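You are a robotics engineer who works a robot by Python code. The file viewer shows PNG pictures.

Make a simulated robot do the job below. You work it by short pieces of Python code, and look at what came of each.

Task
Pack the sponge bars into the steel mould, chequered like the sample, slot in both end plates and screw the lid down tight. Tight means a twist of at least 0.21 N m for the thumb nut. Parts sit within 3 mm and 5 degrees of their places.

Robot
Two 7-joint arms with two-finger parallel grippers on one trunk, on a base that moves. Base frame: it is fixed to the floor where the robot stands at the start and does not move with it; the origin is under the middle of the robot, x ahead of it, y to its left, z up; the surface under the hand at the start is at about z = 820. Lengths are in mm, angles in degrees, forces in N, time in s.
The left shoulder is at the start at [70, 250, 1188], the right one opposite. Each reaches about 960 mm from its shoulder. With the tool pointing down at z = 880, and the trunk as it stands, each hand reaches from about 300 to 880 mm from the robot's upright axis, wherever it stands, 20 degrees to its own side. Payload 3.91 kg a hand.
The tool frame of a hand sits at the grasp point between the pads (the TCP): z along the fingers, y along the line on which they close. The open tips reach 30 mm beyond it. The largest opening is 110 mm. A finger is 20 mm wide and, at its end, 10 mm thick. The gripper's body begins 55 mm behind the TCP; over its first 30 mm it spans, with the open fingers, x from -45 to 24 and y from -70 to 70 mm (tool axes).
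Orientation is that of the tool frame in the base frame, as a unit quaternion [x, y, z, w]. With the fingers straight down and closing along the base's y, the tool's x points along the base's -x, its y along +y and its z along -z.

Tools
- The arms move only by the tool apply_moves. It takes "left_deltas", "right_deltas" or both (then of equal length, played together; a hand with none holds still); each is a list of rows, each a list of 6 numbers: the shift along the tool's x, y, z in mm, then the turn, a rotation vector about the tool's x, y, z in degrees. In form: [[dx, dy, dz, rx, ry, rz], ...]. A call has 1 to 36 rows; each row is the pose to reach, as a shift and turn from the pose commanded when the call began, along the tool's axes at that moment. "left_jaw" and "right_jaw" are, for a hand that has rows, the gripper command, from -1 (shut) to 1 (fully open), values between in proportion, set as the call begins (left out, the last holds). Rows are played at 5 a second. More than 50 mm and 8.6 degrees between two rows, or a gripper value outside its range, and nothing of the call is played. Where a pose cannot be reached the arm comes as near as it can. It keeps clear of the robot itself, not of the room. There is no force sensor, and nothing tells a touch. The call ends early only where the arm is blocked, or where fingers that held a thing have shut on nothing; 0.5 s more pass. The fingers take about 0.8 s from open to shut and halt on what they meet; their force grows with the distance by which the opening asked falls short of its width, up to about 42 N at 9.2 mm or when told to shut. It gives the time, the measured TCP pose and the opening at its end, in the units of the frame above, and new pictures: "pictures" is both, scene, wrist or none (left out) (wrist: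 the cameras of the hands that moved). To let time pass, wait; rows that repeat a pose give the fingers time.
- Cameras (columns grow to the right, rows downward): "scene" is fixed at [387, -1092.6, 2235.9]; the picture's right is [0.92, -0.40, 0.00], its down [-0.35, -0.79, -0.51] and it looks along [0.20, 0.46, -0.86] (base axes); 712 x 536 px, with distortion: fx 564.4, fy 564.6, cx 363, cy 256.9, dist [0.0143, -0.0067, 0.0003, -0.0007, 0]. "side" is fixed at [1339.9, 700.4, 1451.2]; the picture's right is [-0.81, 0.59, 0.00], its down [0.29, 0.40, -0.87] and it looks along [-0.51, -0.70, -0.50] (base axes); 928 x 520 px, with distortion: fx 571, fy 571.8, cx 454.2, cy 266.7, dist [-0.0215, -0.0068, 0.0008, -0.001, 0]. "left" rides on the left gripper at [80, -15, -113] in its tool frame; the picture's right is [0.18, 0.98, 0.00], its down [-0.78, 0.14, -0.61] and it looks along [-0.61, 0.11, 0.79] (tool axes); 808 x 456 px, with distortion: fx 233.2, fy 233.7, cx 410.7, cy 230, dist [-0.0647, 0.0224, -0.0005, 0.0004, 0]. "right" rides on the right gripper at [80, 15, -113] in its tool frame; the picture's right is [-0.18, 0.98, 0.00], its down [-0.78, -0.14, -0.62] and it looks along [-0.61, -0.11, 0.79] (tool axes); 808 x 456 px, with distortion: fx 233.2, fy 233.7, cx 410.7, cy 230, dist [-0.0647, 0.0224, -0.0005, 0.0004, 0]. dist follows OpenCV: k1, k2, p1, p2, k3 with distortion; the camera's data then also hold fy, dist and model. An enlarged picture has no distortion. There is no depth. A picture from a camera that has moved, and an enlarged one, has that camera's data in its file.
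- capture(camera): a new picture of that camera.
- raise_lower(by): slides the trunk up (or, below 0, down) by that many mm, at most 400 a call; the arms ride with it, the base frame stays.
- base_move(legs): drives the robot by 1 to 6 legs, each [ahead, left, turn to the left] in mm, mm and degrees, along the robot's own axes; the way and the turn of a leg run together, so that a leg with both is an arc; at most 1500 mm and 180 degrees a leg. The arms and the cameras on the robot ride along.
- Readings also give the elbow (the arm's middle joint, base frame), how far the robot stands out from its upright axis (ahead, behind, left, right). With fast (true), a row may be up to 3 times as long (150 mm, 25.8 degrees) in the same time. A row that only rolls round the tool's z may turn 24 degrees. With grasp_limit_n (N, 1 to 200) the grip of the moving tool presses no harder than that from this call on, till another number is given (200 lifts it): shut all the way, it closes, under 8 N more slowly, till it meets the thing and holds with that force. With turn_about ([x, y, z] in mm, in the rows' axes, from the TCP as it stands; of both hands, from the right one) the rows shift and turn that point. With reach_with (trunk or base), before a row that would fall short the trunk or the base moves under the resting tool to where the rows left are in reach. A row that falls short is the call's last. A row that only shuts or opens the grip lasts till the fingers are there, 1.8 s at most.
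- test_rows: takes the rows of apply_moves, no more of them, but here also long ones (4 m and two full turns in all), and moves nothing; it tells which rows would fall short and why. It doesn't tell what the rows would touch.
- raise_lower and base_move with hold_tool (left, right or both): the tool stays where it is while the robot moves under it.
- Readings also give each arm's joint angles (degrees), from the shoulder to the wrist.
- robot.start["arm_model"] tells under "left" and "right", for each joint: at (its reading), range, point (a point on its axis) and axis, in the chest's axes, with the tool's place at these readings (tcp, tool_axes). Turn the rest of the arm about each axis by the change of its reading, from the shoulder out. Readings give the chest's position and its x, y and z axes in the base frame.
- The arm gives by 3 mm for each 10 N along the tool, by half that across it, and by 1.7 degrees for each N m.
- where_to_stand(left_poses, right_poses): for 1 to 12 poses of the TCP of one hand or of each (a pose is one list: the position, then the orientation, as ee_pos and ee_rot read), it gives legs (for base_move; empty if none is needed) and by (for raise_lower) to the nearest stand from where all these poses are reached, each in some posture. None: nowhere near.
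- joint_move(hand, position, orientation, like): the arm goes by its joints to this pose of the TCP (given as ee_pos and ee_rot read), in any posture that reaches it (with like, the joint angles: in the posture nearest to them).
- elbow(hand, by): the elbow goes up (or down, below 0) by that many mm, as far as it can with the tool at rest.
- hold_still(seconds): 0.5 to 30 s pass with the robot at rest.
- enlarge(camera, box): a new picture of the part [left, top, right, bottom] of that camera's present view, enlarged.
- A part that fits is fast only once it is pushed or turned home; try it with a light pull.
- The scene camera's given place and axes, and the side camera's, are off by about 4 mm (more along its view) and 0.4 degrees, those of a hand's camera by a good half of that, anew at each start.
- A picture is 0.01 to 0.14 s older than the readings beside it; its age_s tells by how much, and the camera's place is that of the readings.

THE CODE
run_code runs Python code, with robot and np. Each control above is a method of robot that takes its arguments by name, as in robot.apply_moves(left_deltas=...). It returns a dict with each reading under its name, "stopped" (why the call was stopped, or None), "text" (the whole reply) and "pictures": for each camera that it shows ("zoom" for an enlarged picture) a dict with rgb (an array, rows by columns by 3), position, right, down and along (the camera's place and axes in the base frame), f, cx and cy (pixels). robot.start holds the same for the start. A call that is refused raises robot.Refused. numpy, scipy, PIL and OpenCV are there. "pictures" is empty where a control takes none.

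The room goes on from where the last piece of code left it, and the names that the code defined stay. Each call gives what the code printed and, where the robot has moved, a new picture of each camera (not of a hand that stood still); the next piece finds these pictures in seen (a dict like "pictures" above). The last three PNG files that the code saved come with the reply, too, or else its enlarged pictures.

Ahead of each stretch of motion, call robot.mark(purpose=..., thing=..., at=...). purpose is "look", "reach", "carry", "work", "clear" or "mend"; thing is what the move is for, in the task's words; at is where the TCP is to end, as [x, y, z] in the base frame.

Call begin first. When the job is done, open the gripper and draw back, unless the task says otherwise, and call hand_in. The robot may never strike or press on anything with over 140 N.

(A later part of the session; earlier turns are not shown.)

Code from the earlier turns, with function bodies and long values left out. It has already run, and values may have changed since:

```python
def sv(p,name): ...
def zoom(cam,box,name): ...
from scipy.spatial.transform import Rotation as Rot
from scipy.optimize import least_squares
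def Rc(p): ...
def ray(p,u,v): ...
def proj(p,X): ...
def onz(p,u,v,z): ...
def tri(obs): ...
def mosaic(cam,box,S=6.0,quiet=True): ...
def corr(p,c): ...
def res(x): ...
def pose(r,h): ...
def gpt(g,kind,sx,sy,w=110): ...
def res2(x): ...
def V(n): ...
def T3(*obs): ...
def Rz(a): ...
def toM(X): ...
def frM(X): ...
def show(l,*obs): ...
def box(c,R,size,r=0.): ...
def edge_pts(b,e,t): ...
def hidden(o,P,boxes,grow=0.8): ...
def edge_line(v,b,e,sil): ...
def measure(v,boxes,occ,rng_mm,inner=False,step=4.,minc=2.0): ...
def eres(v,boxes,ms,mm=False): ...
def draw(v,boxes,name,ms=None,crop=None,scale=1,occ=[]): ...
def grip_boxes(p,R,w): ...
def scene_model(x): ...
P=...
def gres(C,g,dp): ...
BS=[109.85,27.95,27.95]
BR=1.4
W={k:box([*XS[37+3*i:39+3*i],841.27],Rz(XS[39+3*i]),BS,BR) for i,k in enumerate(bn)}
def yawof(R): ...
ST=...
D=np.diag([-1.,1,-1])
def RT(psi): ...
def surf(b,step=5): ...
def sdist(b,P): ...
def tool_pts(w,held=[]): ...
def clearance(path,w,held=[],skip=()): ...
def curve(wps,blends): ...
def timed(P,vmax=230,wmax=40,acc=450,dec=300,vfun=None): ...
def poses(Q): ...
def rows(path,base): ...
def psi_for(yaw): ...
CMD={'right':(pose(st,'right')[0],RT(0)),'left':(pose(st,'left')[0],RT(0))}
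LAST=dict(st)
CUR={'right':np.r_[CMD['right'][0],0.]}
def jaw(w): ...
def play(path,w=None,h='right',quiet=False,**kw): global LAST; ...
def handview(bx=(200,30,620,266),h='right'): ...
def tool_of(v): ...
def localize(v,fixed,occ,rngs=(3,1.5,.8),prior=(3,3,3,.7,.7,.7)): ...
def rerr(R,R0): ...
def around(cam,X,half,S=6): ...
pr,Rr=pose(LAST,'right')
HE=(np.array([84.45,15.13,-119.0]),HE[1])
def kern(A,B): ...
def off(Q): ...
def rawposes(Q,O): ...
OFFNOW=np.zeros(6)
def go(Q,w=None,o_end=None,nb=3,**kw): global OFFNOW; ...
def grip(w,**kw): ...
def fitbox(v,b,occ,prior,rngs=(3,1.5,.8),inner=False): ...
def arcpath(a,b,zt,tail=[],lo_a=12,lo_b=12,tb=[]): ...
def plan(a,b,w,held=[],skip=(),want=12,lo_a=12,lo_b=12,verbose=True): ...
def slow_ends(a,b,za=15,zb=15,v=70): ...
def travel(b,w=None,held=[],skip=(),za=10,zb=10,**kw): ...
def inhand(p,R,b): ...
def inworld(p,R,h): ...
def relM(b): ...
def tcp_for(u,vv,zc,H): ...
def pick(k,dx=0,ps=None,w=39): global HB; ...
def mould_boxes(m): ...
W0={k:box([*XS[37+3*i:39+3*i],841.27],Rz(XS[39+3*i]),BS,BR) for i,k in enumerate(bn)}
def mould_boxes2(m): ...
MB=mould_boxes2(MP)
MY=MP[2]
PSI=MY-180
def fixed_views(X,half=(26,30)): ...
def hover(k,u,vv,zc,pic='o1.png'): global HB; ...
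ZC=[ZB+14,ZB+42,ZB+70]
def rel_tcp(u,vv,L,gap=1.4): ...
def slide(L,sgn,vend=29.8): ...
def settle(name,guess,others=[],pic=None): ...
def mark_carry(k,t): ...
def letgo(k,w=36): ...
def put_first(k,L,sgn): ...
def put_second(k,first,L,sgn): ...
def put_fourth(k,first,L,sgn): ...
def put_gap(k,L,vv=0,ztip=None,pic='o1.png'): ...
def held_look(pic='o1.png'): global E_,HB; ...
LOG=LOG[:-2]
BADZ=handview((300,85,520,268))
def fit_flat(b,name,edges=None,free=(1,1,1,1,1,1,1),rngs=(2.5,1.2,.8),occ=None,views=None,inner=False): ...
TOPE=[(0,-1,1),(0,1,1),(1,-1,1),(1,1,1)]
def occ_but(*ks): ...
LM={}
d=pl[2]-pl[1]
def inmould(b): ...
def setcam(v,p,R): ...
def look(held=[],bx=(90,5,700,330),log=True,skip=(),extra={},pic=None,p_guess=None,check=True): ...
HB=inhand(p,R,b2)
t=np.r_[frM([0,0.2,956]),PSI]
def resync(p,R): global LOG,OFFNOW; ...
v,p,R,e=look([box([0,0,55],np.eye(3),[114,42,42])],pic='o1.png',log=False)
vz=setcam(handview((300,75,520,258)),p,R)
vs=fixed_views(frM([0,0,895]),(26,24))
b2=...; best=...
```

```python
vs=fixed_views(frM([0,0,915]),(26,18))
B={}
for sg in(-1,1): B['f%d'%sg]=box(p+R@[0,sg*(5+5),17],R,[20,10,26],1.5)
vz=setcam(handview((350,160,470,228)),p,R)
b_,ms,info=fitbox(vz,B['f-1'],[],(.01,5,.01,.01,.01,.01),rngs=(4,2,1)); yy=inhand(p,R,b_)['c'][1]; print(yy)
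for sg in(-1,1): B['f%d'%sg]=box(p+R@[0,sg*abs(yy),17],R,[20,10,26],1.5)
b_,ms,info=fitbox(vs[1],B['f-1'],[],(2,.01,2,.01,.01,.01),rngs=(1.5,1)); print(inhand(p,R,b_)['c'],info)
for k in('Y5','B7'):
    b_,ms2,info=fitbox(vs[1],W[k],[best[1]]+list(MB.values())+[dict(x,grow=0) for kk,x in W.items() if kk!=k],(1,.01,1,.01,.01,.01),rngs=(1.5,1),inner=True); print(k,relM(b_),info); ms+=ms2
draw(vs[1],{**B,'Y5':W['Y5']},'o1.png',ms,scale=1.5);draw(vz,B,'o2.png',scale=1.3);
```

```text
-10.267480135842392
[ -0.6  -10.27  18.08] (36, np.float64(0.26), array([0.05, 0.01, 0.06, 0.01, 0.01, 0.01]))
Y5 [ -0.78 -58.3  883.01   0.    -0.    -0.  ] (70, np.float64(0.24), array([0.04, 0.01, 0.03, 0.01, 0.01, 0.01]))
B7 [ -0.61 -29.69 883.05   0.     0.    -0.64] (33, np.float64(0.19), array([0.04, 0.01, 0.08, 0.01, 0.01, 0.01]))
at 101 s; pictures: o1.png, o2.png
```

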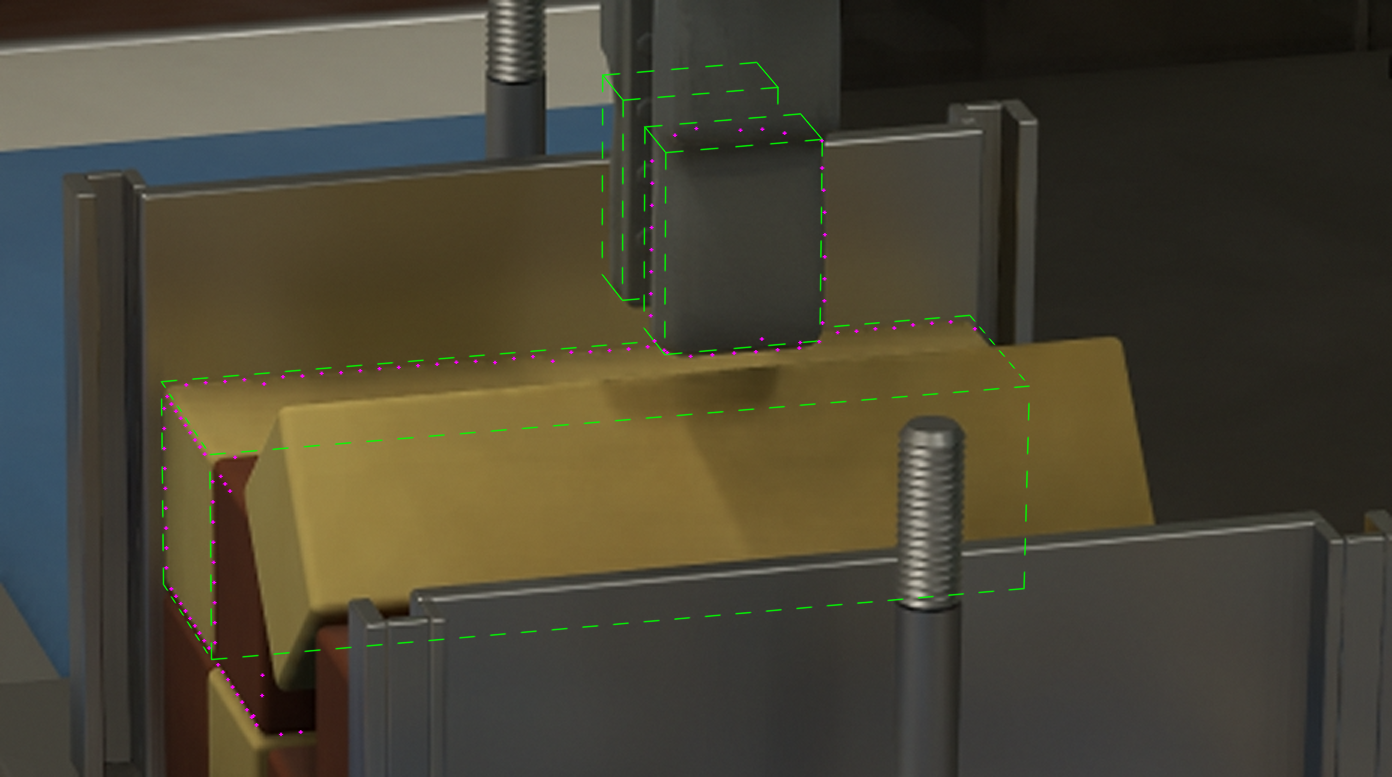

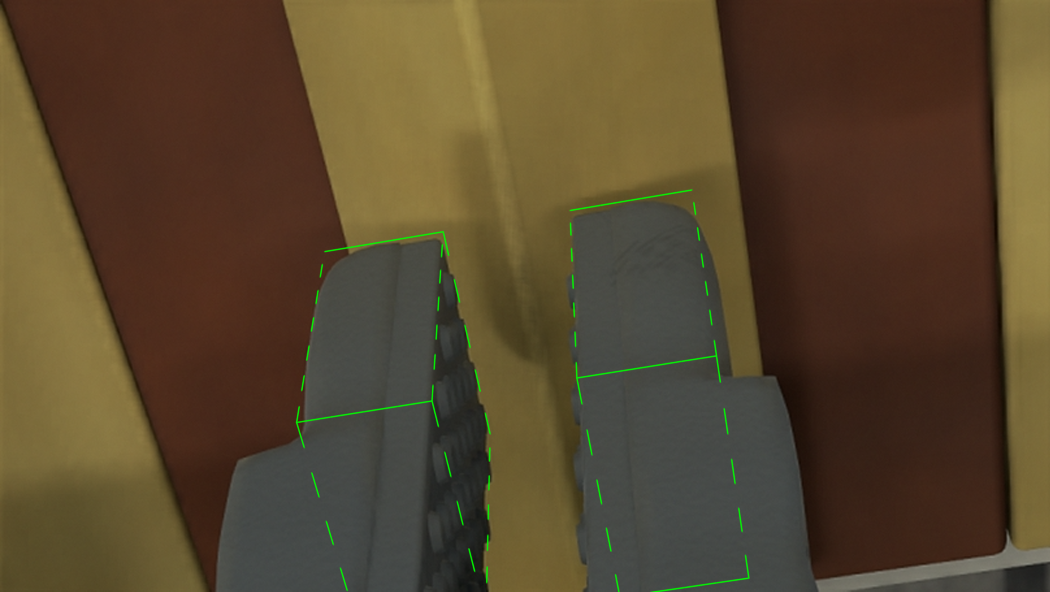

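```python
HE=(np.array([84.9,15.13,-119.6]),HE[1]); ZG=878.1
p=p+R@[-.45,0,.6]; resync(p,R)
Y1=best[1]
t=np.r_[frM([1.0,-.6,928.1]),PSI]
robot.mark(purpose='mend',thing='yellow sponge bar',at=t[:3].round(1).tolist())
grip(46,grasp_limit_n=10)
assert LAST['right_grip_width']>44
go([t+[0,0,24,0],t+[0,0,12,0],t+[0,0,4,0],t+[0,0,1,0],t],nb=2)
v,p,R,e=look([box([0,0,27.5],np.eye(3),[114,42,42])]); print(toM(p),rerr(R,RT(PSI)))
sv(handview((300,75,520,258)),'o1.png')
```

```text
t 101.6 rows 1 M [ -0.4    0.19 957.2 ] err [0.26 0.58 0.07] [-0.06 -0.62 -0.13] w 46.2 J [60.4, 83.5, -64.3, 115.4, -94.7, 87.5, 52.7]
t 102.9 rows 5 M [  1.31   0.22 928.5 ] err [0.59 0.65 0.4 ] [-0.44 -0.5   0.18] w 46.2 J [57.9, 83.0, -65.8, 114.8, -97.6, 84.2, 52.9]
 look n 412 res 0.16 sd 0.05 miss [ 0.5   0.1   0.42 -0.41 -0.1   0.09] vs readings [1.06 0.21 0.09] [ 0.03  0.4  -0.09]
[  1.43  -0.32 928.52] [-0.41 -0.1   0.09]
at 103 s; pictures: scene, right, side, o1.png
```

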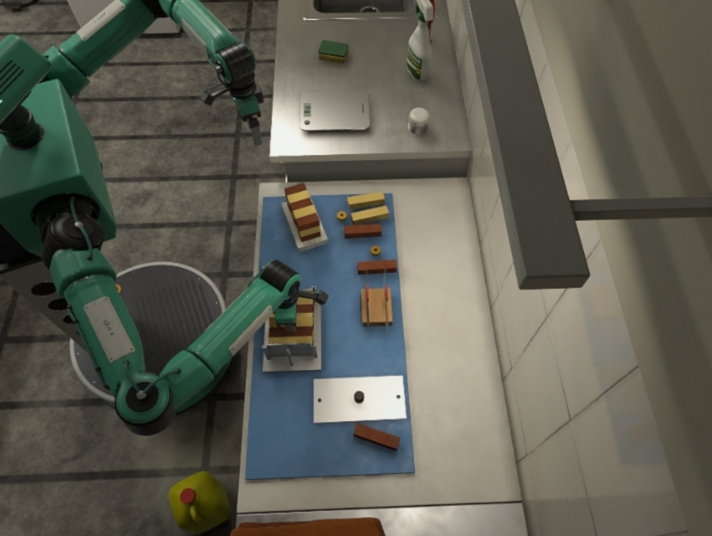

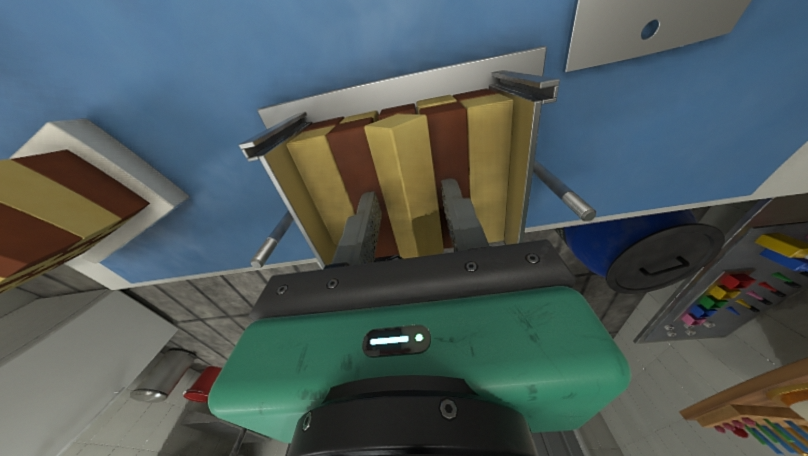

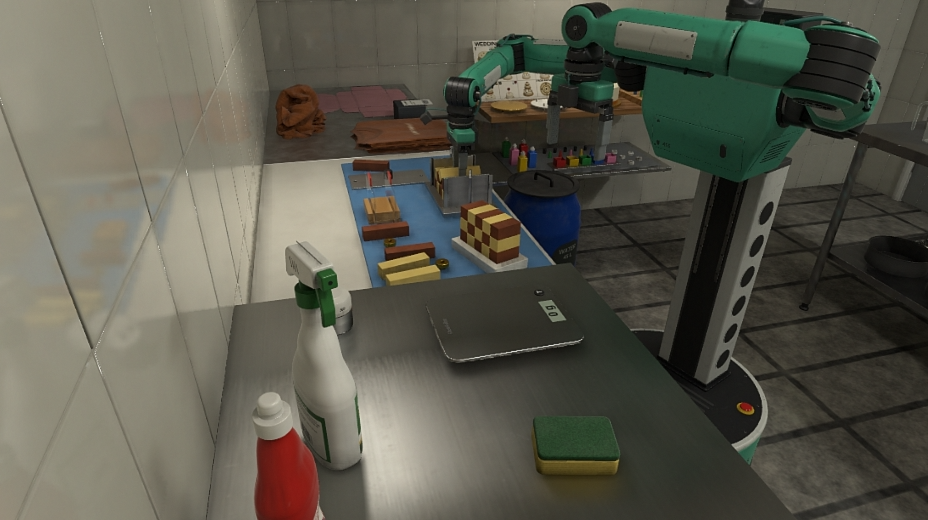

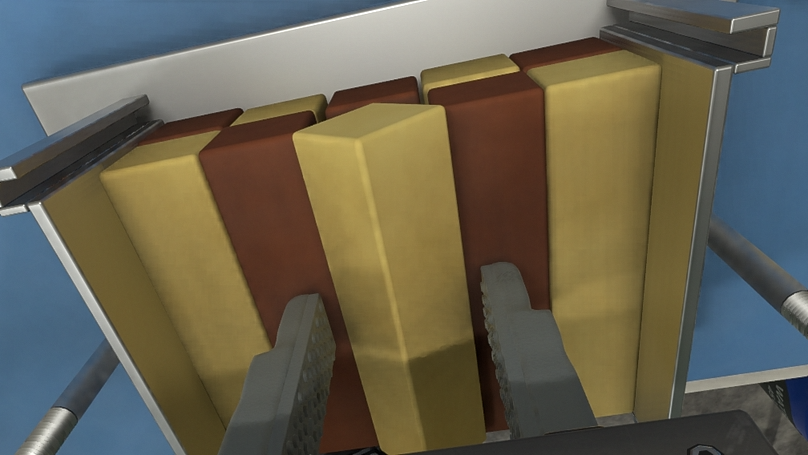

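```python
t=np.r_[frM([1.2,-.6,927.8]),PSI]
go([t],0,o_end=np.r_[e[:3],OFFNOW[3:]],nb=1,grasp_limit_n=8)
v,p,R,e=look([box([0,0,27.5],np.eye(3),[114,42,42])]); print(toM(p))
assert LAST['right_grip_width']>37
go([t+[0,0,z,0] for z in(2,7,14,20,23)],o_end=OFFNOW,nb=1)
v,p,R,e=look([box([0,0,27.5],np.eye(3),[114,42,42])]); print(toM(p))
vz=setcam(handview((300,75,520,258)),p,R); vs=fixed_views(frM([0,0,910]),(26,24))
b=box(p+R@[0,0,27.3],Rz(MY)@Rot.from_euler('x',43,degrees=True).as_matrix(),BS,BR)
b2,ms,info=fitbox([vz,vs[1]],b,grip_boxes(p,R,39)+list(MB.values())+[dict(x,grow=0) for x in W.values()],(3,3,3,8,3,2),inner=True); print(relM(b2),info[:2]); HB=inhand(p,R,b2); print(HB['c'])
draw(vz,{'b':b2},'o2.png',ms);sv(vs[1],'o3.png')
```

```text
t 103.9 rows 1 M [  0.71   0.09 928.4 ] err [0.3  0.93 1.02] [-0.31 -0.41  0.06] w 38.9 J [57.7, 83.0, -65.8, 114.8, -97.4, 84.0, 52.8]
 look n 406 res 0.18 sd 0.05 miss [-0.84  0.53 -0.31 -0.25 -0.08  0.05] vs readings [ 0.27 -0.49 -0.48] [ 0.06  0.33 -0.01]
[  0.22  -0.41 927.49]
t 105.4 rows 5 M [  0.21  -1.07 950.5 ] err [-0.6   0.03  0.12] [-0.31 -0.41  0.06] w 38.9 J [59.4, 83.3, -64.1, 115.3, -95.8, 87.0, 52.8]
 look n 494 res 0.14 sd 0.05 miss [-0.72  0.19 -0.76 -0.29 -0.1   0.05] vs readings [0.22 0.   0.17] [ 0.02  0.3  -0.02]
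[  0.46  -0.69 950.04]
[  0.8   -0.44 923.2   45.06   0.23   0.02] (281, np.float64(0.41))
[ 0.25 -0.36 26.84]
at 105 s; pictures: scene, right, side, o2.png, o3.png
```

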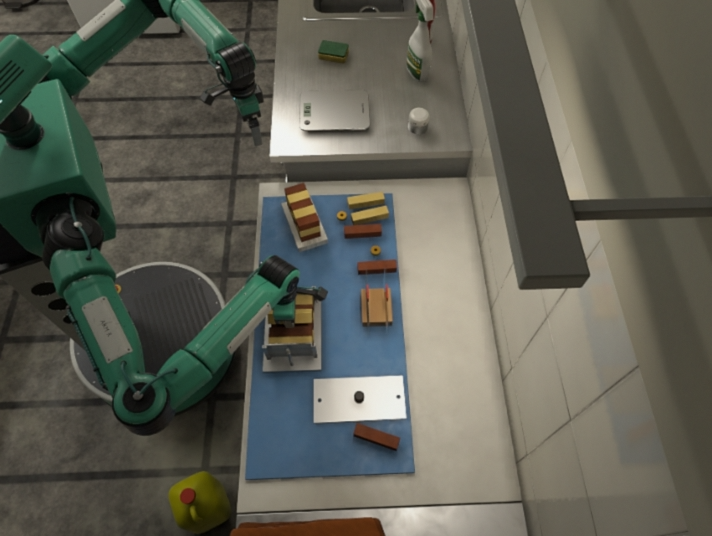

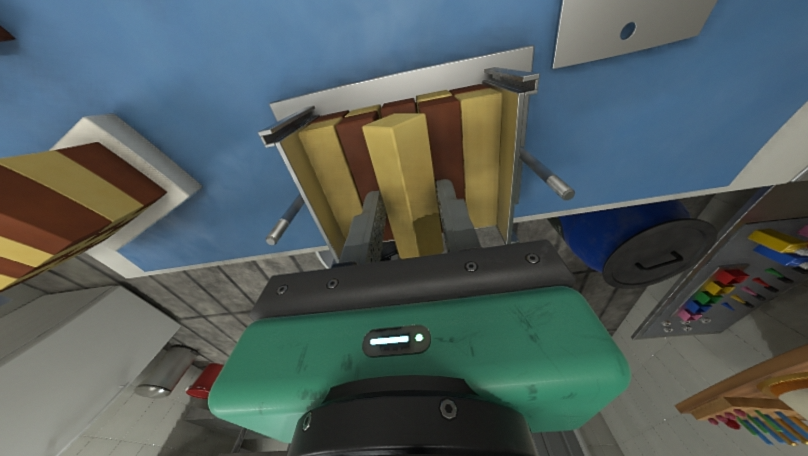

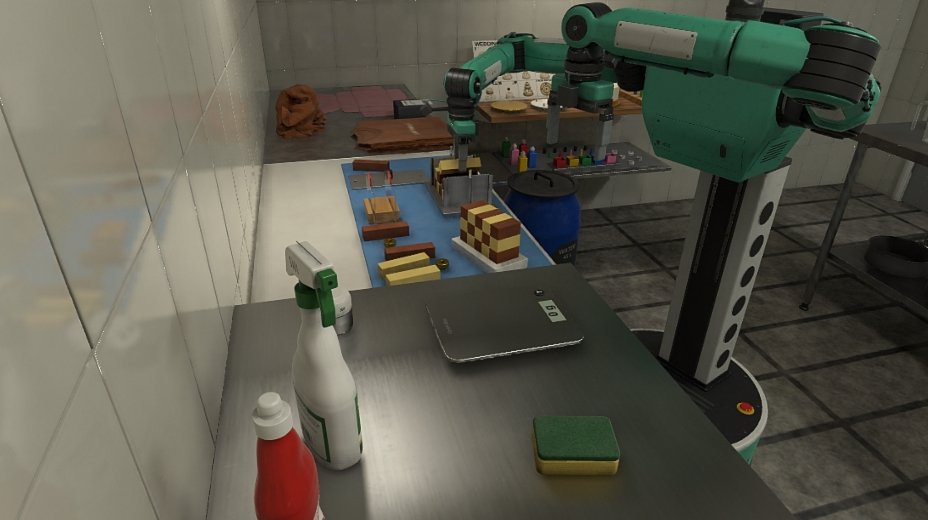

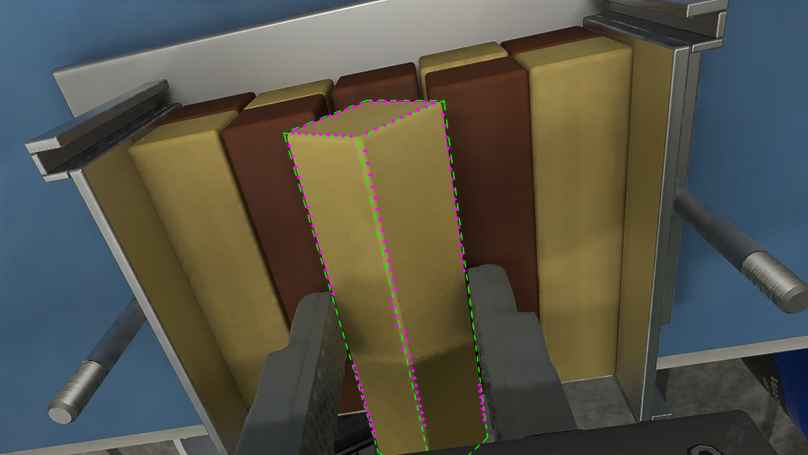

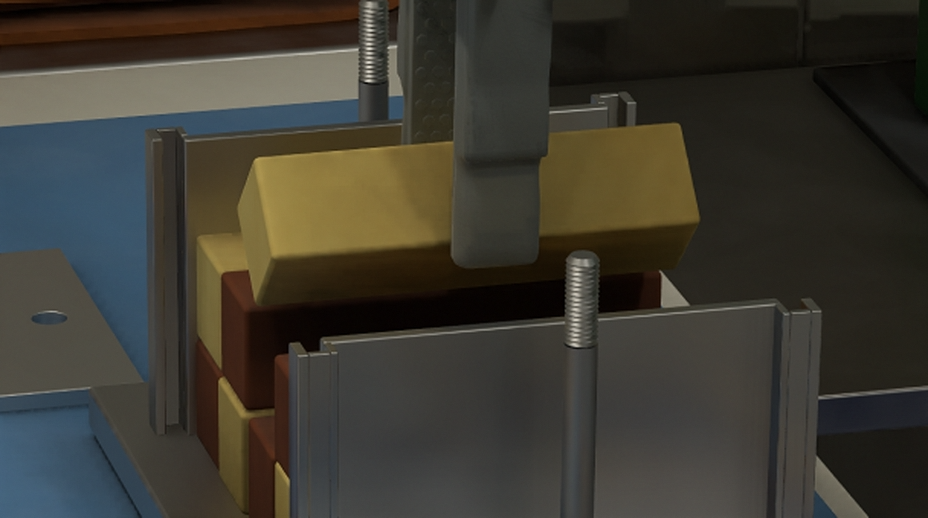

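```python
def lean(a): return Rz(MY)@Rot.from_euler('x',a,degrees=True).as_matrix()@Rz(MY).T@RT(PSI)
def bypoint(c,a,h): R=lean(a); return frM(c)-R@h,R
def goR(path,w=None,**kw):
    return play([(p-OFFNOW[:3],Rot.from_rotvec(-np.radians(OFFNOW[3:])).as_matrix()@R) for p,R in path],w,**kw)
h=np.array([.3,-.25,26.8]); ss=[.03,.12,.28,.5,.72,.88,.97,1,1]; zz=[923.8,924,924,923.5,922,920,918,916.5,916.0]
path=[bypoint([1-s*.5,33*s,z],30*s,h) for s,z in zip(ss,zz)]
print(clearance(path,39,[HB])[:5],clearance(path[-1:],52)[:4]); tr=robot.test_rows(right_deltas=rows(path,CMD['right']))['text']; print(tr); assert tr.startswith('every')
robot.mark(purpose='mend',thing='yellow sponge bar',at=path[-1][0].round(1).tolist())
goR(path); grip(52)
p,R=path[-1]
vz=setcam(handview((300,75,520,258)),p,R); vs=fixed_views(frM([0,10,910]),(26,24))
b=box(frM([0,29,ZC[2]]),Rz(MY),BS,BR)
b2,ms,info=fitbox(vs[::-1],b,grip_boxes(p,R,52)+list(MB.values())+[dict(x,grow=0) for x in W.values()],(3,3,.2,.2,.2,2),inner=True); print(relM(b2),info[:2])
draw(vz,{'b':b2},'o2.png');draw(vs[1],{'b':b2},'o3.png',ms);
```

```text
[('Y6', (1.4, 8)), ('B2', (1.4, 8)), ('w1', (13.5, 8)), ('B7', (16.0, 3)), ('po11', (25.2, 8))] [('B2', (5.5, 0)), ('w1', (10.8, 0)), ('B7', (15.3, 0)), ('B5', (25.8, 0))]
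every row is in reach
t 107.3 rows 9 M [ -0.31  19.89 939.6 ] err [0.21 0.77 0.94] [-0.37 -0.58 -0.17] w 38.9 J [52.9, 91.0, -66.0, 111.4, -69.4, 58.3, 32.9]
t 107.9 rows 1 M [  0.06  20.04 939.2 ] err [0.61 0.77 0.54] [-0.12 -0.48 -0.24] w 51.8 J [52.9, 90.9, -66.0, 111.3, -69.3, 58.4, 32.9]
[  0.2   29.07 911.24  -0.83   0.3   -0.76] (142, np.float64(0.36))
at 108 s; pictures: scene, right, side, o2.png, o3.png
```

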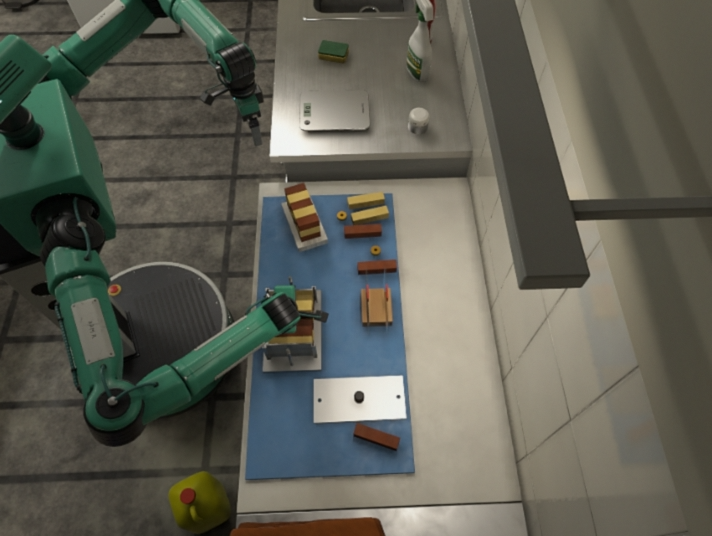

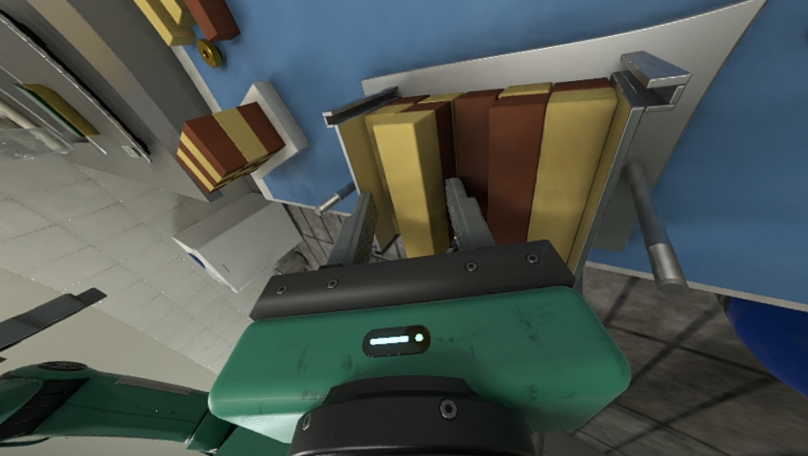

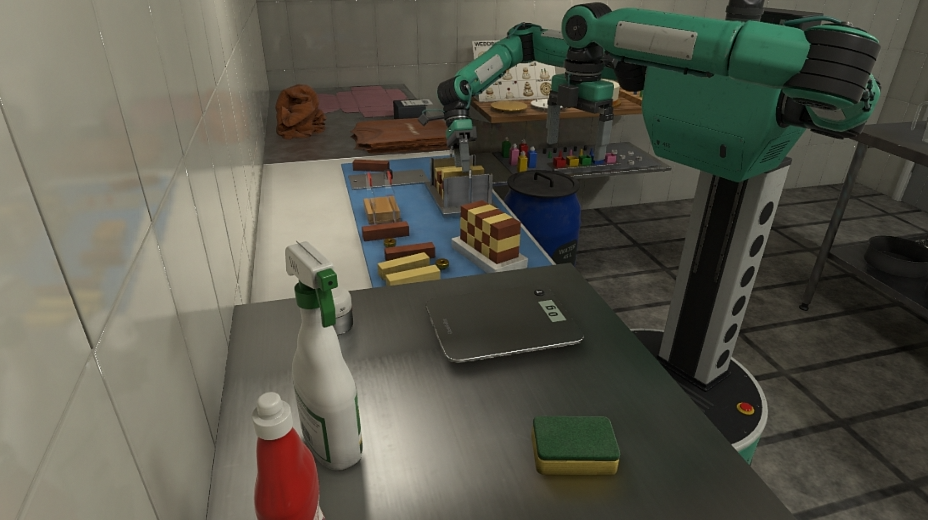

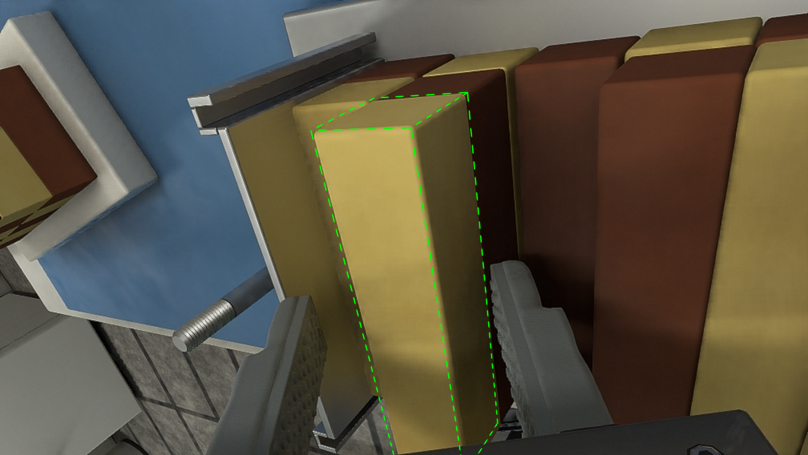

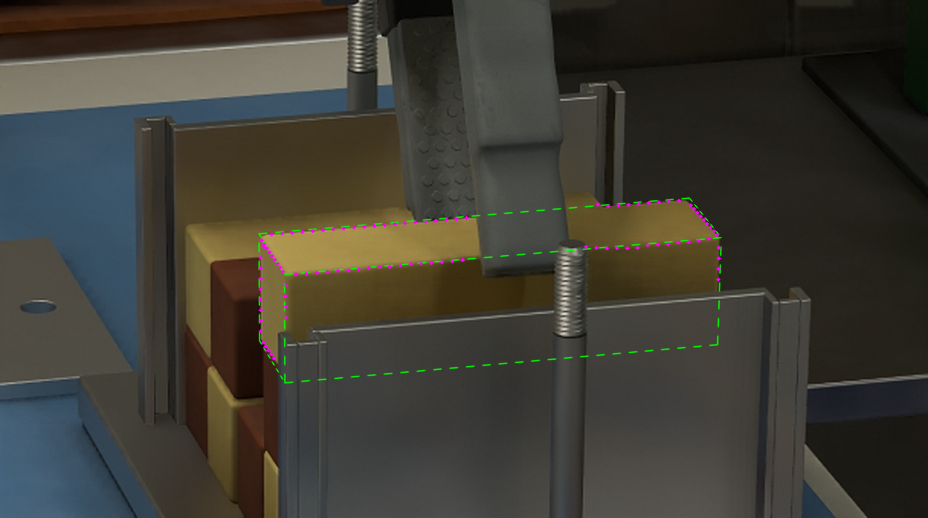

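```python
W['Y1']=box(frM([.2,29.1,ZC[2]]),Rz(MY-.5),BS,BR)
ss=[.06,.22,.45,.7,.9,1]
path=[bypoint([.5,33-4.1*s,916+(921.3-916)*min(1,s*1.6)],30*(1-s),h) for s in ss]
print(clearance(path,52)[:4]); goR(path)
CUR['right']=np.r_[path[-1][0],PSI]
v,p,R,e=look(); print(toM(p))
vz=setcam(handview((300,75,520,258)),p,R)
b2,ms,info=fitbox(vz,W['Y1'],grip_boxes(p,R,52),(2,2,.01,.01,.01,2),rngs=(2,1.2,.7),inner=True); hh=inhand(p,R,b2); print(relM(b2),hh['c'],info[:2])
assert abs(hh['c'][2]-37)<1.8 and abs(hh['c'][1])<2
grip(0,grasp_limit_n=8); HB=box([hh['c'][0],-.22,hh['c'][2]],np.eye(3),BS,BR); del W['Y1']
a=CUR['right']; t=tcp_for(0,0.1,ZC[1]+34,HB)
robot.mark(purpose='carry',thing='yellow sponge bar',at=rel_tcp(0,0,1)[:3].round(1).tolist())
go(timed(curve([a,np.r_[a[:2],t[2]+1,PSI],t],[(3,5)]),vmax=60,acc=200,dec=150))
held_look('o1.png')
```

```text
[('Y1', (3.9, 0)), ('w1', (6.6, 3)), ('B2', (6.7, 0)), ('B7', (15.5, 0))]
t 109.5 rows 6 M [  0.66  28.88 947.8 ] err [1.01 0.14 0.12] [-0.22 -0.54  0.06] w 51.8 J [58.7, 79.5, -62.7, 115.9, -97.1, 88.6, 56.5]
 look n 442 res 0.17 sd 0.06 miss [ 0.11  0.12 -0.35  0.17 -0.38  0.08] vs readings [0.6  0.44 0.52] [0.39 0.16 0.01]
[  0.26  28.81 947.75]
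[  0.26  28.28 911.3    0.     0.    -0.04] [-0.19  0.71 36.45] (71, np.float64(0.13))
t 111.7 rows 1 M [  0.29  29.27 948.2 ] err [0.81 0.64 0.52] [-0.06 -0.92  0.06] w 27.3 J [58.6, 79.7, -62.6, 116.2, -97.3, 88.3, 56.7]
t 113.0 rows 5 M [  0.62  -0.48 953.2 ] err [ 0.37 -0.19 -0.53] [-0.03 -0.54  0.24] w 27.3 J [58.0, 83.3, -62.1, 115.1, -95.2, 87.5, 52.5]
 look n 499 res 0.15 sd 0.05 miss [ 0.19  0.33 -0.25  0.19  0.01  0.08] vs readings [-0.02  0.68  0.21] [ 0.03  0.39 -0.1 ]
 held [  0.23   0.59 917.05   0.17   1.05   0.08] [ 0.03 -0.22 36.45] (24, np.float64(0.03))
at 113 s; pictures: scene, right, side, o1.png
```

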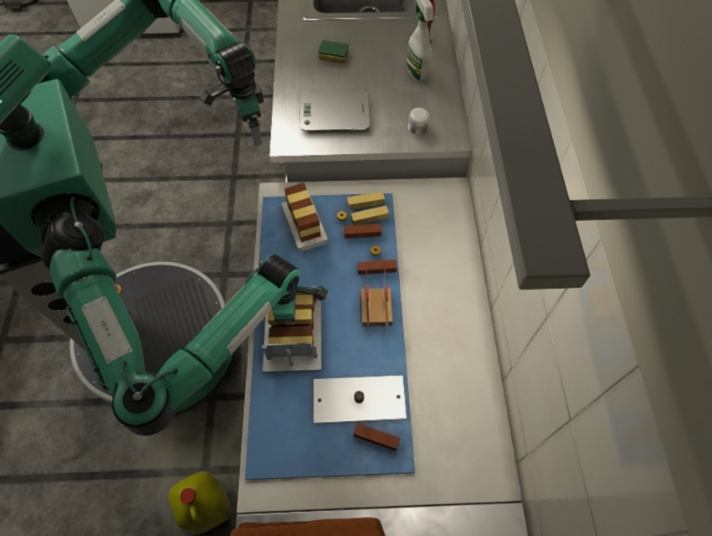

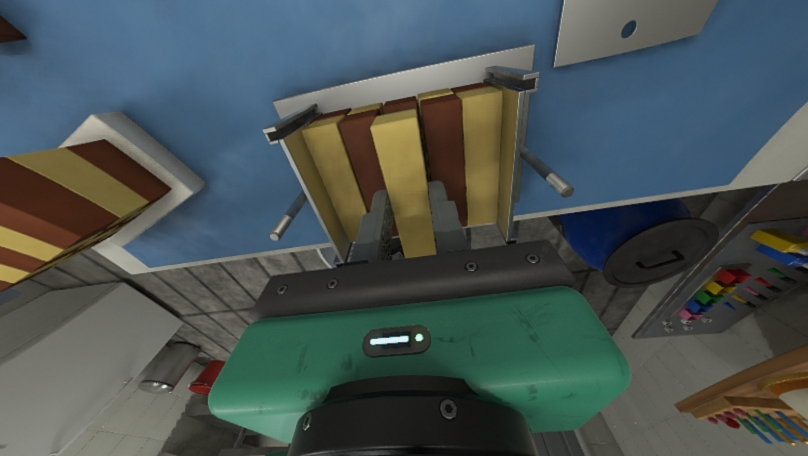

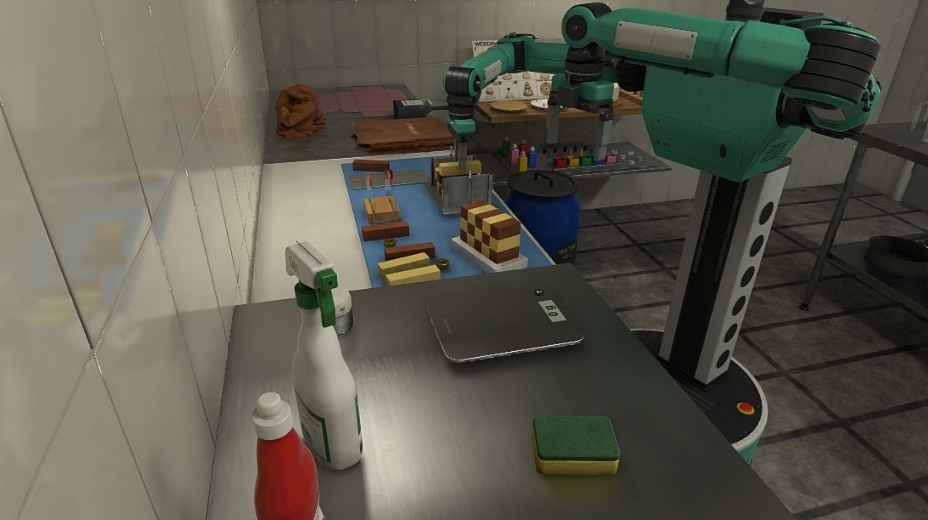

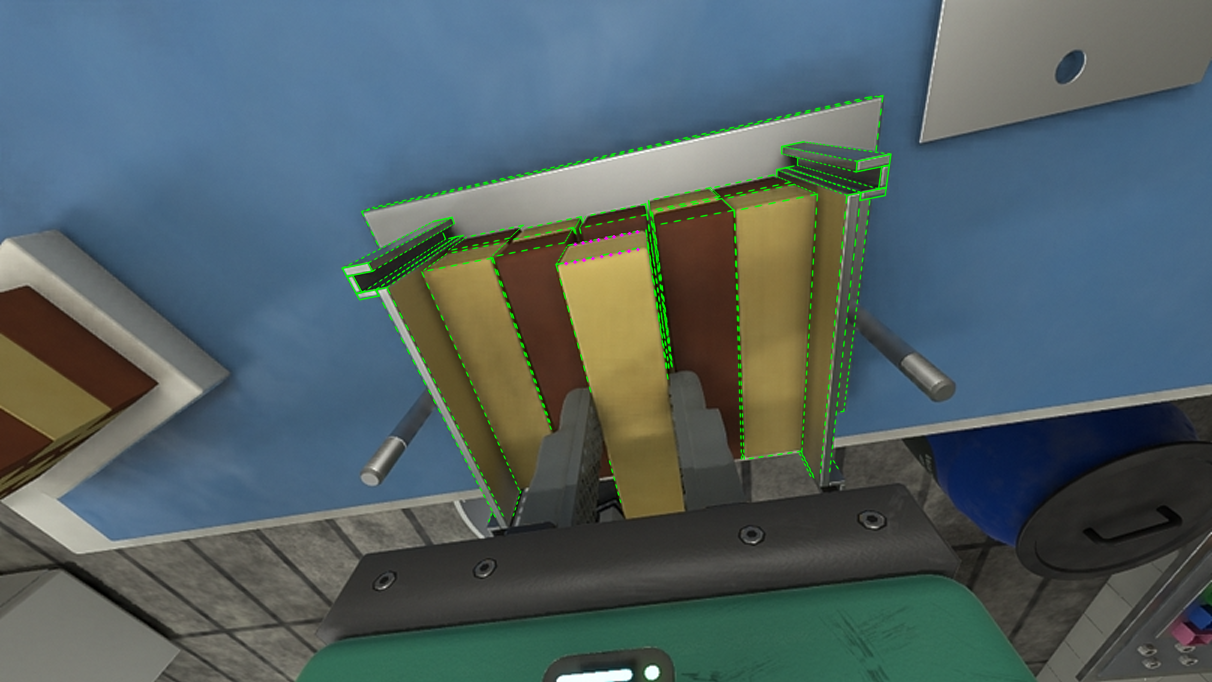

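```python
def lower_in(k,L,vv,ztip=None,pic='o1.png',u=0):
    t=rel_tcp(u,vv,L,gap=1.1)
    if ztip: t[2]=ztip+30
    z0=CUR['right'][2]; Q=[np.r_[t[:2],z0+(t[2]-z0)*f,t[3]] for f in(.07,.2,.45,.75,.94,1)]
    go(Q,o_end=np.r_[E_[:3],OFFNOW[3:5],E_[5]],nb=1)
    v,p,R,e=look([HB]); print(' at',toM(p))
    if abs(p[2]-t[2])>2 or LAST['right_grip_width']>29: raise RuntimeError('not down')
    letgo(k); settle(k,[u,vv,ZC[L]],pic=pic)
lower_in('Y1',1,0)
```

```text
t 114.7 rows 6 M [  0.92  -0.15 929.5 ] err [1.21 0.35 0.88] [-0.03 -0.54  0.31] w 27.3 J [55.7, 82.9, -63.4, 114.6, -97.1, 84.4, 52.5]
 look n 412 res 0.17 sd 0.06 miss [-0.24 -0.69  0.35  0.16  0.05  0.09] vs readings [-0.74  0.04 -0.36] [ 0.    0.44 -0.09]
 at [ -0.    -0.95 928.75]
t 115.3 rows 1 M [  0.56  -0.07 929.9 ] err [0.91 0.55 1.28] [-0.03 -0.54  0.31] w 36.5 J [55.7, 82.9, -63.3, 114.7, -97.0, 84.4, 52.5]
 look n 406 res 0.17 sd 0.05 miss [-0.5  -0.24 -0.27  0.23  0.15  0.1 ] vs readings [-0.74  0.29 -1.34] [ 0.07  0.53 -0.07]
 placed Y1 [ -0.5   -0.27 883.3   -0.     0.    -0.1 ] (71, np.float64(0.07))
at 115 s; pictures: scene, right, side, o1.png
```

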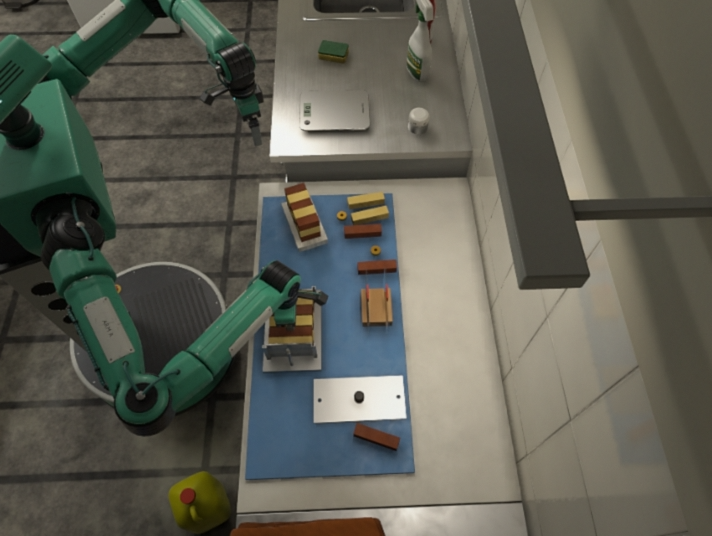

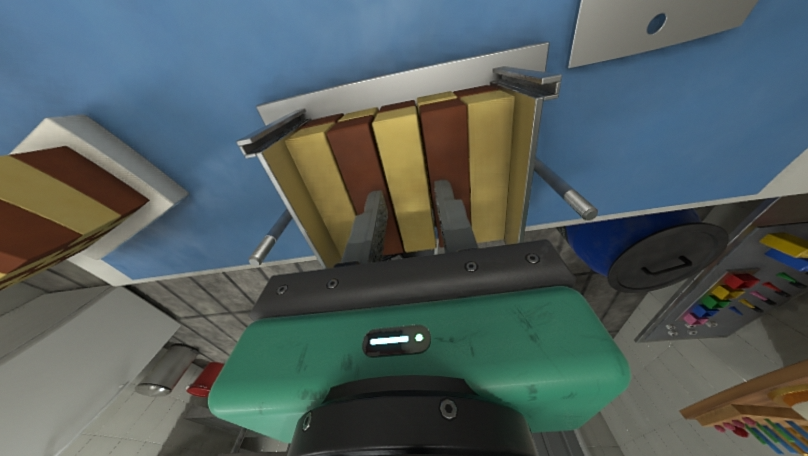

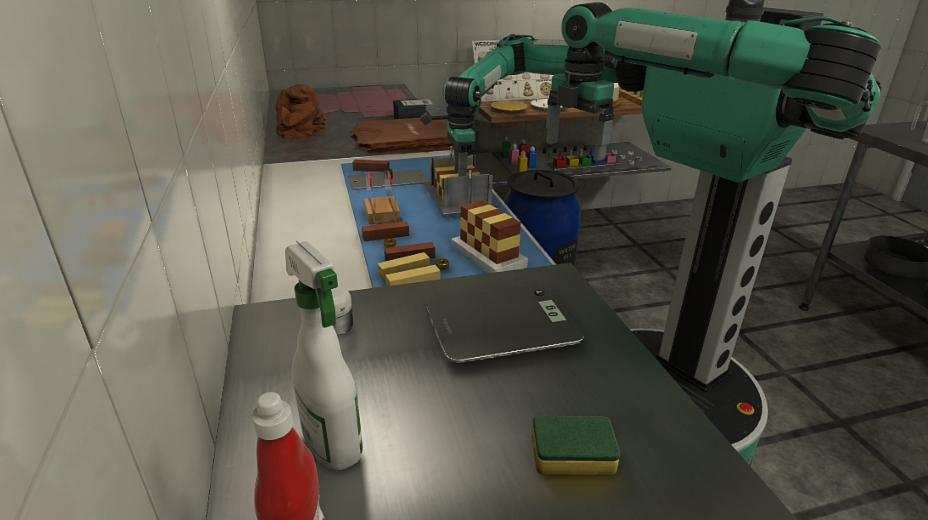

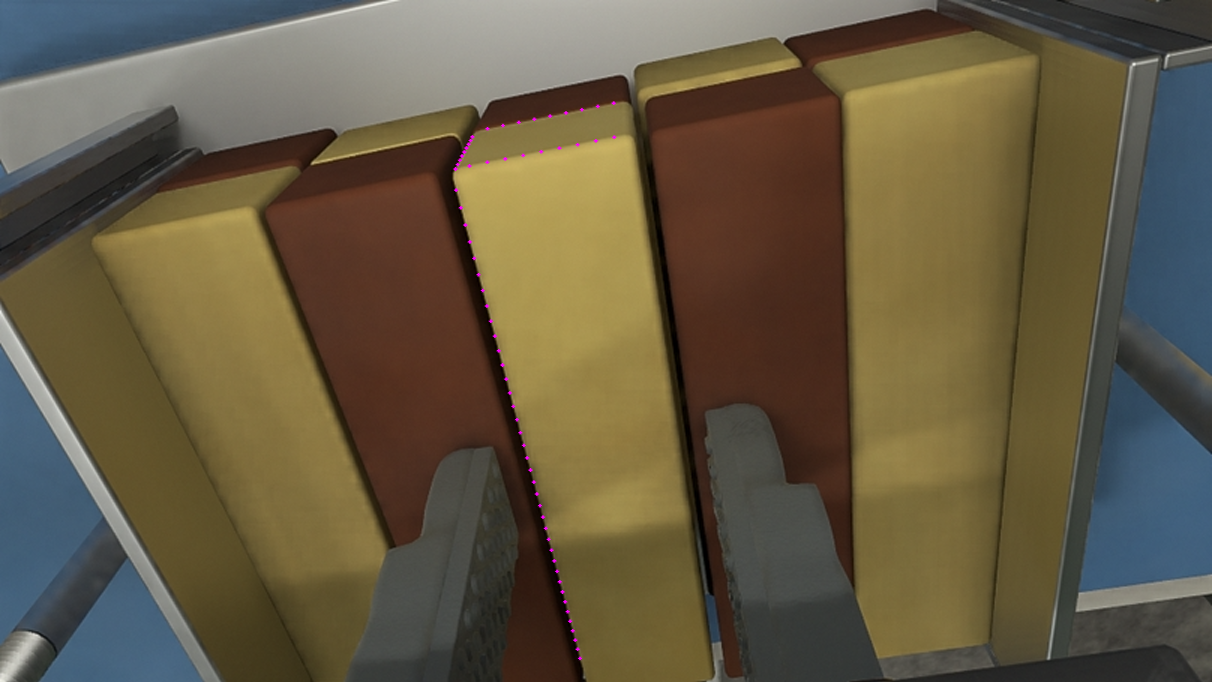

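```python
_look=look
def look(*a,check=True,log=True,**k):
    v,p,R,e=_look(*a,check=False,log=False,**k)
    if check and (np.abs(p-pose(LAST,'right')[0]).max()>2.6 or np.abs(rerr(R,pose(LAST,'right')[1])-[0,.2,0]).max()>.65): raise RuntimeError('picture and readings disagree')
    if log: LOG.append((CUR['right'].copy(),e,.45))
    return v,p,R,e
_hl=held_look
def held_look(pic='o1.png'):
    global E_
    e=_hl(pic); E_=np.r_[e[:3],OFFNOW[3:5],e[5]]; return E_
pick('B1')
put_first('B1',2,1)
pick('Y3')
put_second('Y3','B1',2,1)
```

```text
arc 977 0 [('B7', (1.1, 0)), ('B2', (1.1, 0)), ('Y3', (3.1, 55)), ('B1', (5.5, 55))]
t 118.5 rows 14 M [199.54 303.33 880.1 ] err [3.13 0.08 2.09] [-0.38 -0.75 -0.12] w 39.2 J [71.3, 27.8, -70.3, 59.1, -110.3, 90.1, 47.8]
 look n 328 res 0.09 sd 0.04 miss [ 1.57  0.63  1.45 -0.45 -0.32 -0.26] vs readings [0.05 0.37 0.53] [-0.02  0.19 -0.07]
 bar in hand [-1.57  0.9  38.28]
t 119.7 rows 1 M [199.47 303.51 880.4 ] err [3.13 0.28 2.39] [-0.36 -0.63 -0.23] w 27.6 J [71.4, 27.7, -70.2, 59.0, -110.2, 90.2, 47.7]
 arc 1023 0 [('Y3', (8.7, 0)), ('studA', (14.0, 46)), ('Y6', (15.2, 56)), ('B2', (15.2, 56))]
t 121.3 rows 14 M [ 160.27  255.4  1000.5 ] err [228.81 147.47  38.93] [ 0.07 -0.25  2.02] w 14.5 J [76.8, 38.5, -66.3, 77.0, -103.9, 102.1, 54.3]
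time: 121.3
left_ee_pos: [544.0, -4.1, 1137.4]
left_ee_rot: [-0.002, 1.0, 0.001, -0.001]
left_grip_width: 110.2
left_joint angles: [108.4, 17.8, -91.6, 94.9, -72.4, 92.5, -102.6]
left_elbow: [438.9, 353.0, 1307.4]
right_ee_pos: [703.2, -293.8, 1000.5]
right_ee_rot: [0.986, -0.17, 0.0, -0.001]
right_grip_width: 14.5
right_joint angles: [76.8, 38.5, -66.3, 77.0, -103.9, 102.1, 54.3]
right_elbow: [386.9, -487.6, 1118.4]
right joints allow a turn about the tool's z of: [120.0, -220.0]
trunk travel left (down, up): [-622.0, 318.0]
robot x, y, heading: [-0.5, -1.9, 0.0]
stands out: [800.0, 290.0, 416.0, 569.0]
chest position: [5.9, -0.3, 1188.0]
chest axes: [[1.0, 0.0001, -0.0051], [-0.0001, 1.0, 0.0005], [0.0051, -0.0005, 1.0]]
stopped in row 5 (right hand): the held thing left the tool; the commanded pose is now the measured one
Traceback (most recent call last):
  File "code20", line 25, in hover
    tg=tcp_for(u,vv,zc,HB); travel(tg,held=[HB])
                            ~~~~~~^^^^^^^^^^^^^^
  File "code17", line 27, in travel
    return go(Q,w)
  File "code16", line 18, in go
    try: return play(path,w,**kw)
                ~~~~^^^^^^^^^^^^^
  File "code14", line 11, in play
    if r['stopped']: print(r['text']); raise RuntimeError(r['stopped'])
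                                       ^^^^^^^^^^^^^^^^^^^^^^^^^^^^^^^^
RuntimeError: stopped in row 5 (right hand): the held thing left the tool; the commanded pose is now the measured one
at 121 s; pictures: scene, right, side, 308_zoom.png
```

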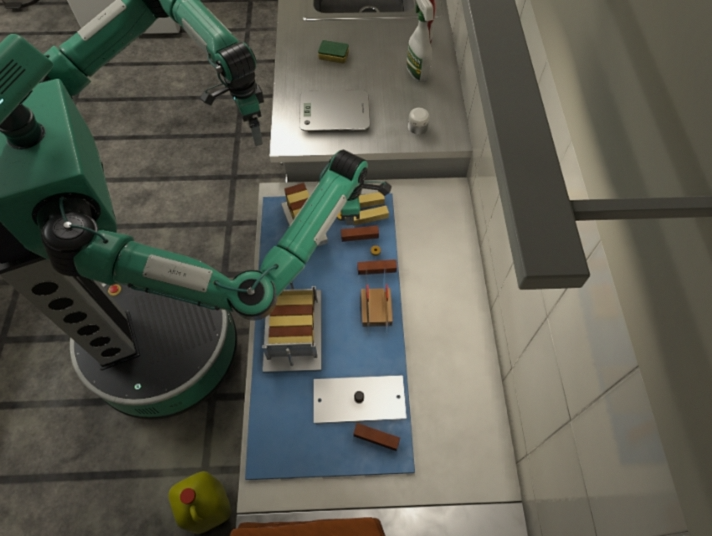

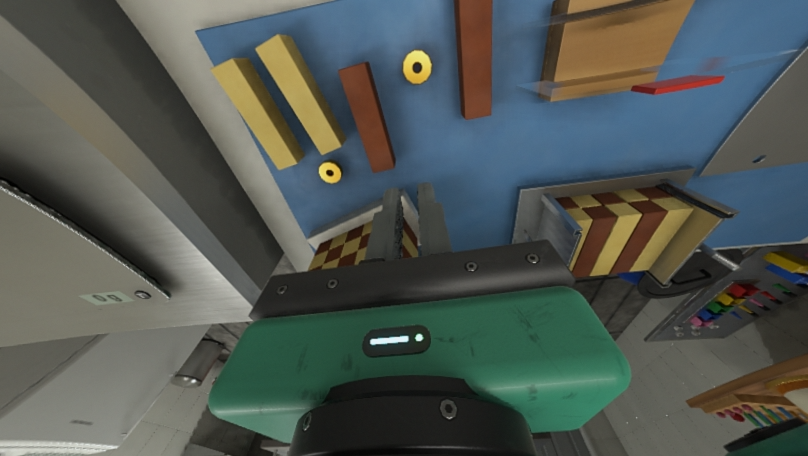

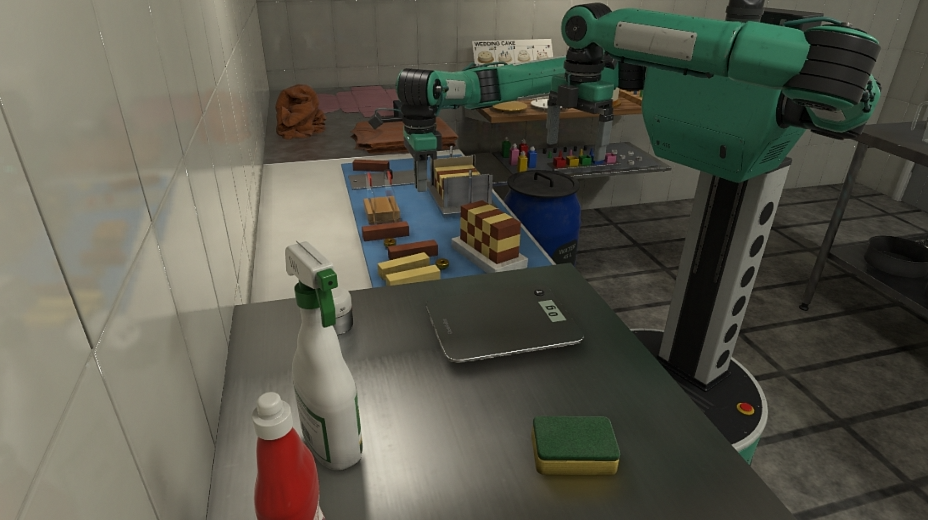

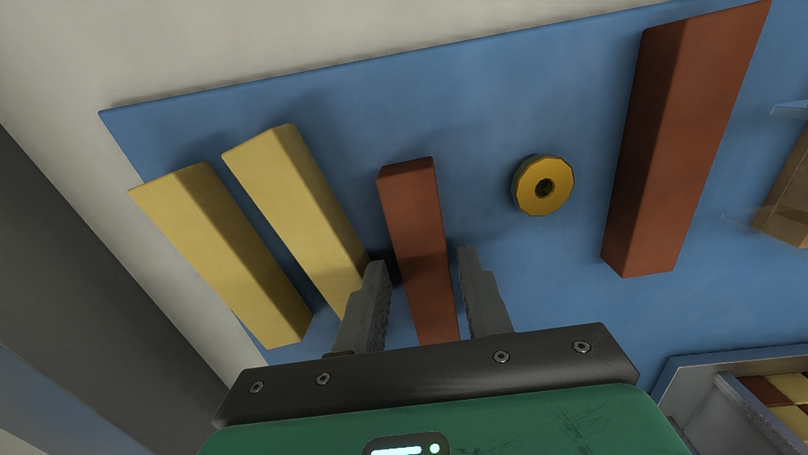

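```python
resync(*pose(LAST,'right'))
B1old=W.pop('B1'); ST['tmp']=dict(B1old,grow=20)
v,p,R,e=look(log=False); del ST['tmp']
Rr=pose(LAST,'right')[1]; resync((p+pose(LAST,'right')[0])/2,Rr); LOG[0]=(LOG[0][0],np.r_[p-CMD['right'][0],0,0,0],.8)
vr=dict(seen['right'],position=v['position'],right=v['right'],down=v['down'],along=v['along'])
P=np.array([onz(vr,u_,v_,855) for u_,v_ in((338,70),(363,63),(390,169),(373,173))]); d=P[0]+P[1]-P[2]-P[3]
b=box([*P.mean(0)[:2],841.27],Rz(np.degrees(np.arctan2(d[1],d[0]))),BS,BR)
vz=setcam(handview((250,30,520,190)),p,R)
b2,ms,info=fitbox(vz,b,[],(3,3,.01,.01,.01,3),rngs=(4,2,1)); print(relM(b2),relM(B1old),info[:2]); W['B1']=b2
draw(vz,{**W,'n1':ST['n1'],'n2':ST['n2']},'o1.png',ms,scale=1.3); NV=vz
```

```text
Traceback (most recent call last):
  File "code38", line 3, in <module>
    B1old=W.pop('B1'); ST['tmp']=dict(B1old,grow=20)
KeyError: 'B1'
at 121 s; pictures: none, as the robot has not moved
```

```python
B1old=W0['B1']; ST['tmp']=dict(B1old,grow=20)
v,p,R,e=look(log=False); del ST['tmp']
Rr=pose(LAST,'right')[1]; resync((p+pose(LAST,'right')[0])/2,Rr); LOG[0]=(LOG[0][0],np.r_[p-CMD['right'][0],0,0,0],.8)
vr=dict(robot.capture(camera='right')['pictures']['right'],position=v['position'],right=v['right'],down=v['down'],along=v['along'])
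P=np.array([onz(vr,u_,v_,855) for u_,v_ in((338,70),(363,63),(390,169),(373,173))]); d=P[0]+P[1]-P[2]-P[3]
b=box([*P.mean(0)[:2],841.27],Rz(np.degrees(np.arctan2(d[1],d[0]))),BS,BR)
vz=setcam(handview((250,30,520,190)),p,R)
b2,ms,info=fitbox(vz,b,[],(3,3,.01,.01,.01,3),rngs=(4,2,1)); print(relM(b2),relM(B1old),info[:2]); W['B1']=b2
draw(vz,{**W,'n1':ST['n1'],'n2':ST['n2']},'o1.png',ms,scale=1.3); NV=vz
```

```text
look n 480 res 0.14 sd 0.07 miss [-2.44 -1.87  0.8   0.25  0.12  0.04] vs readings [-1.21 -1.41  0.87] [0.14 0.14 0.04]
[188.21 294.37 841.27   0.     0.     4.46] [196.93 302.39 841.27   0.     0.     2.35] (124, np.float64(0.09))
at 122 s; pictures: o1.png
```

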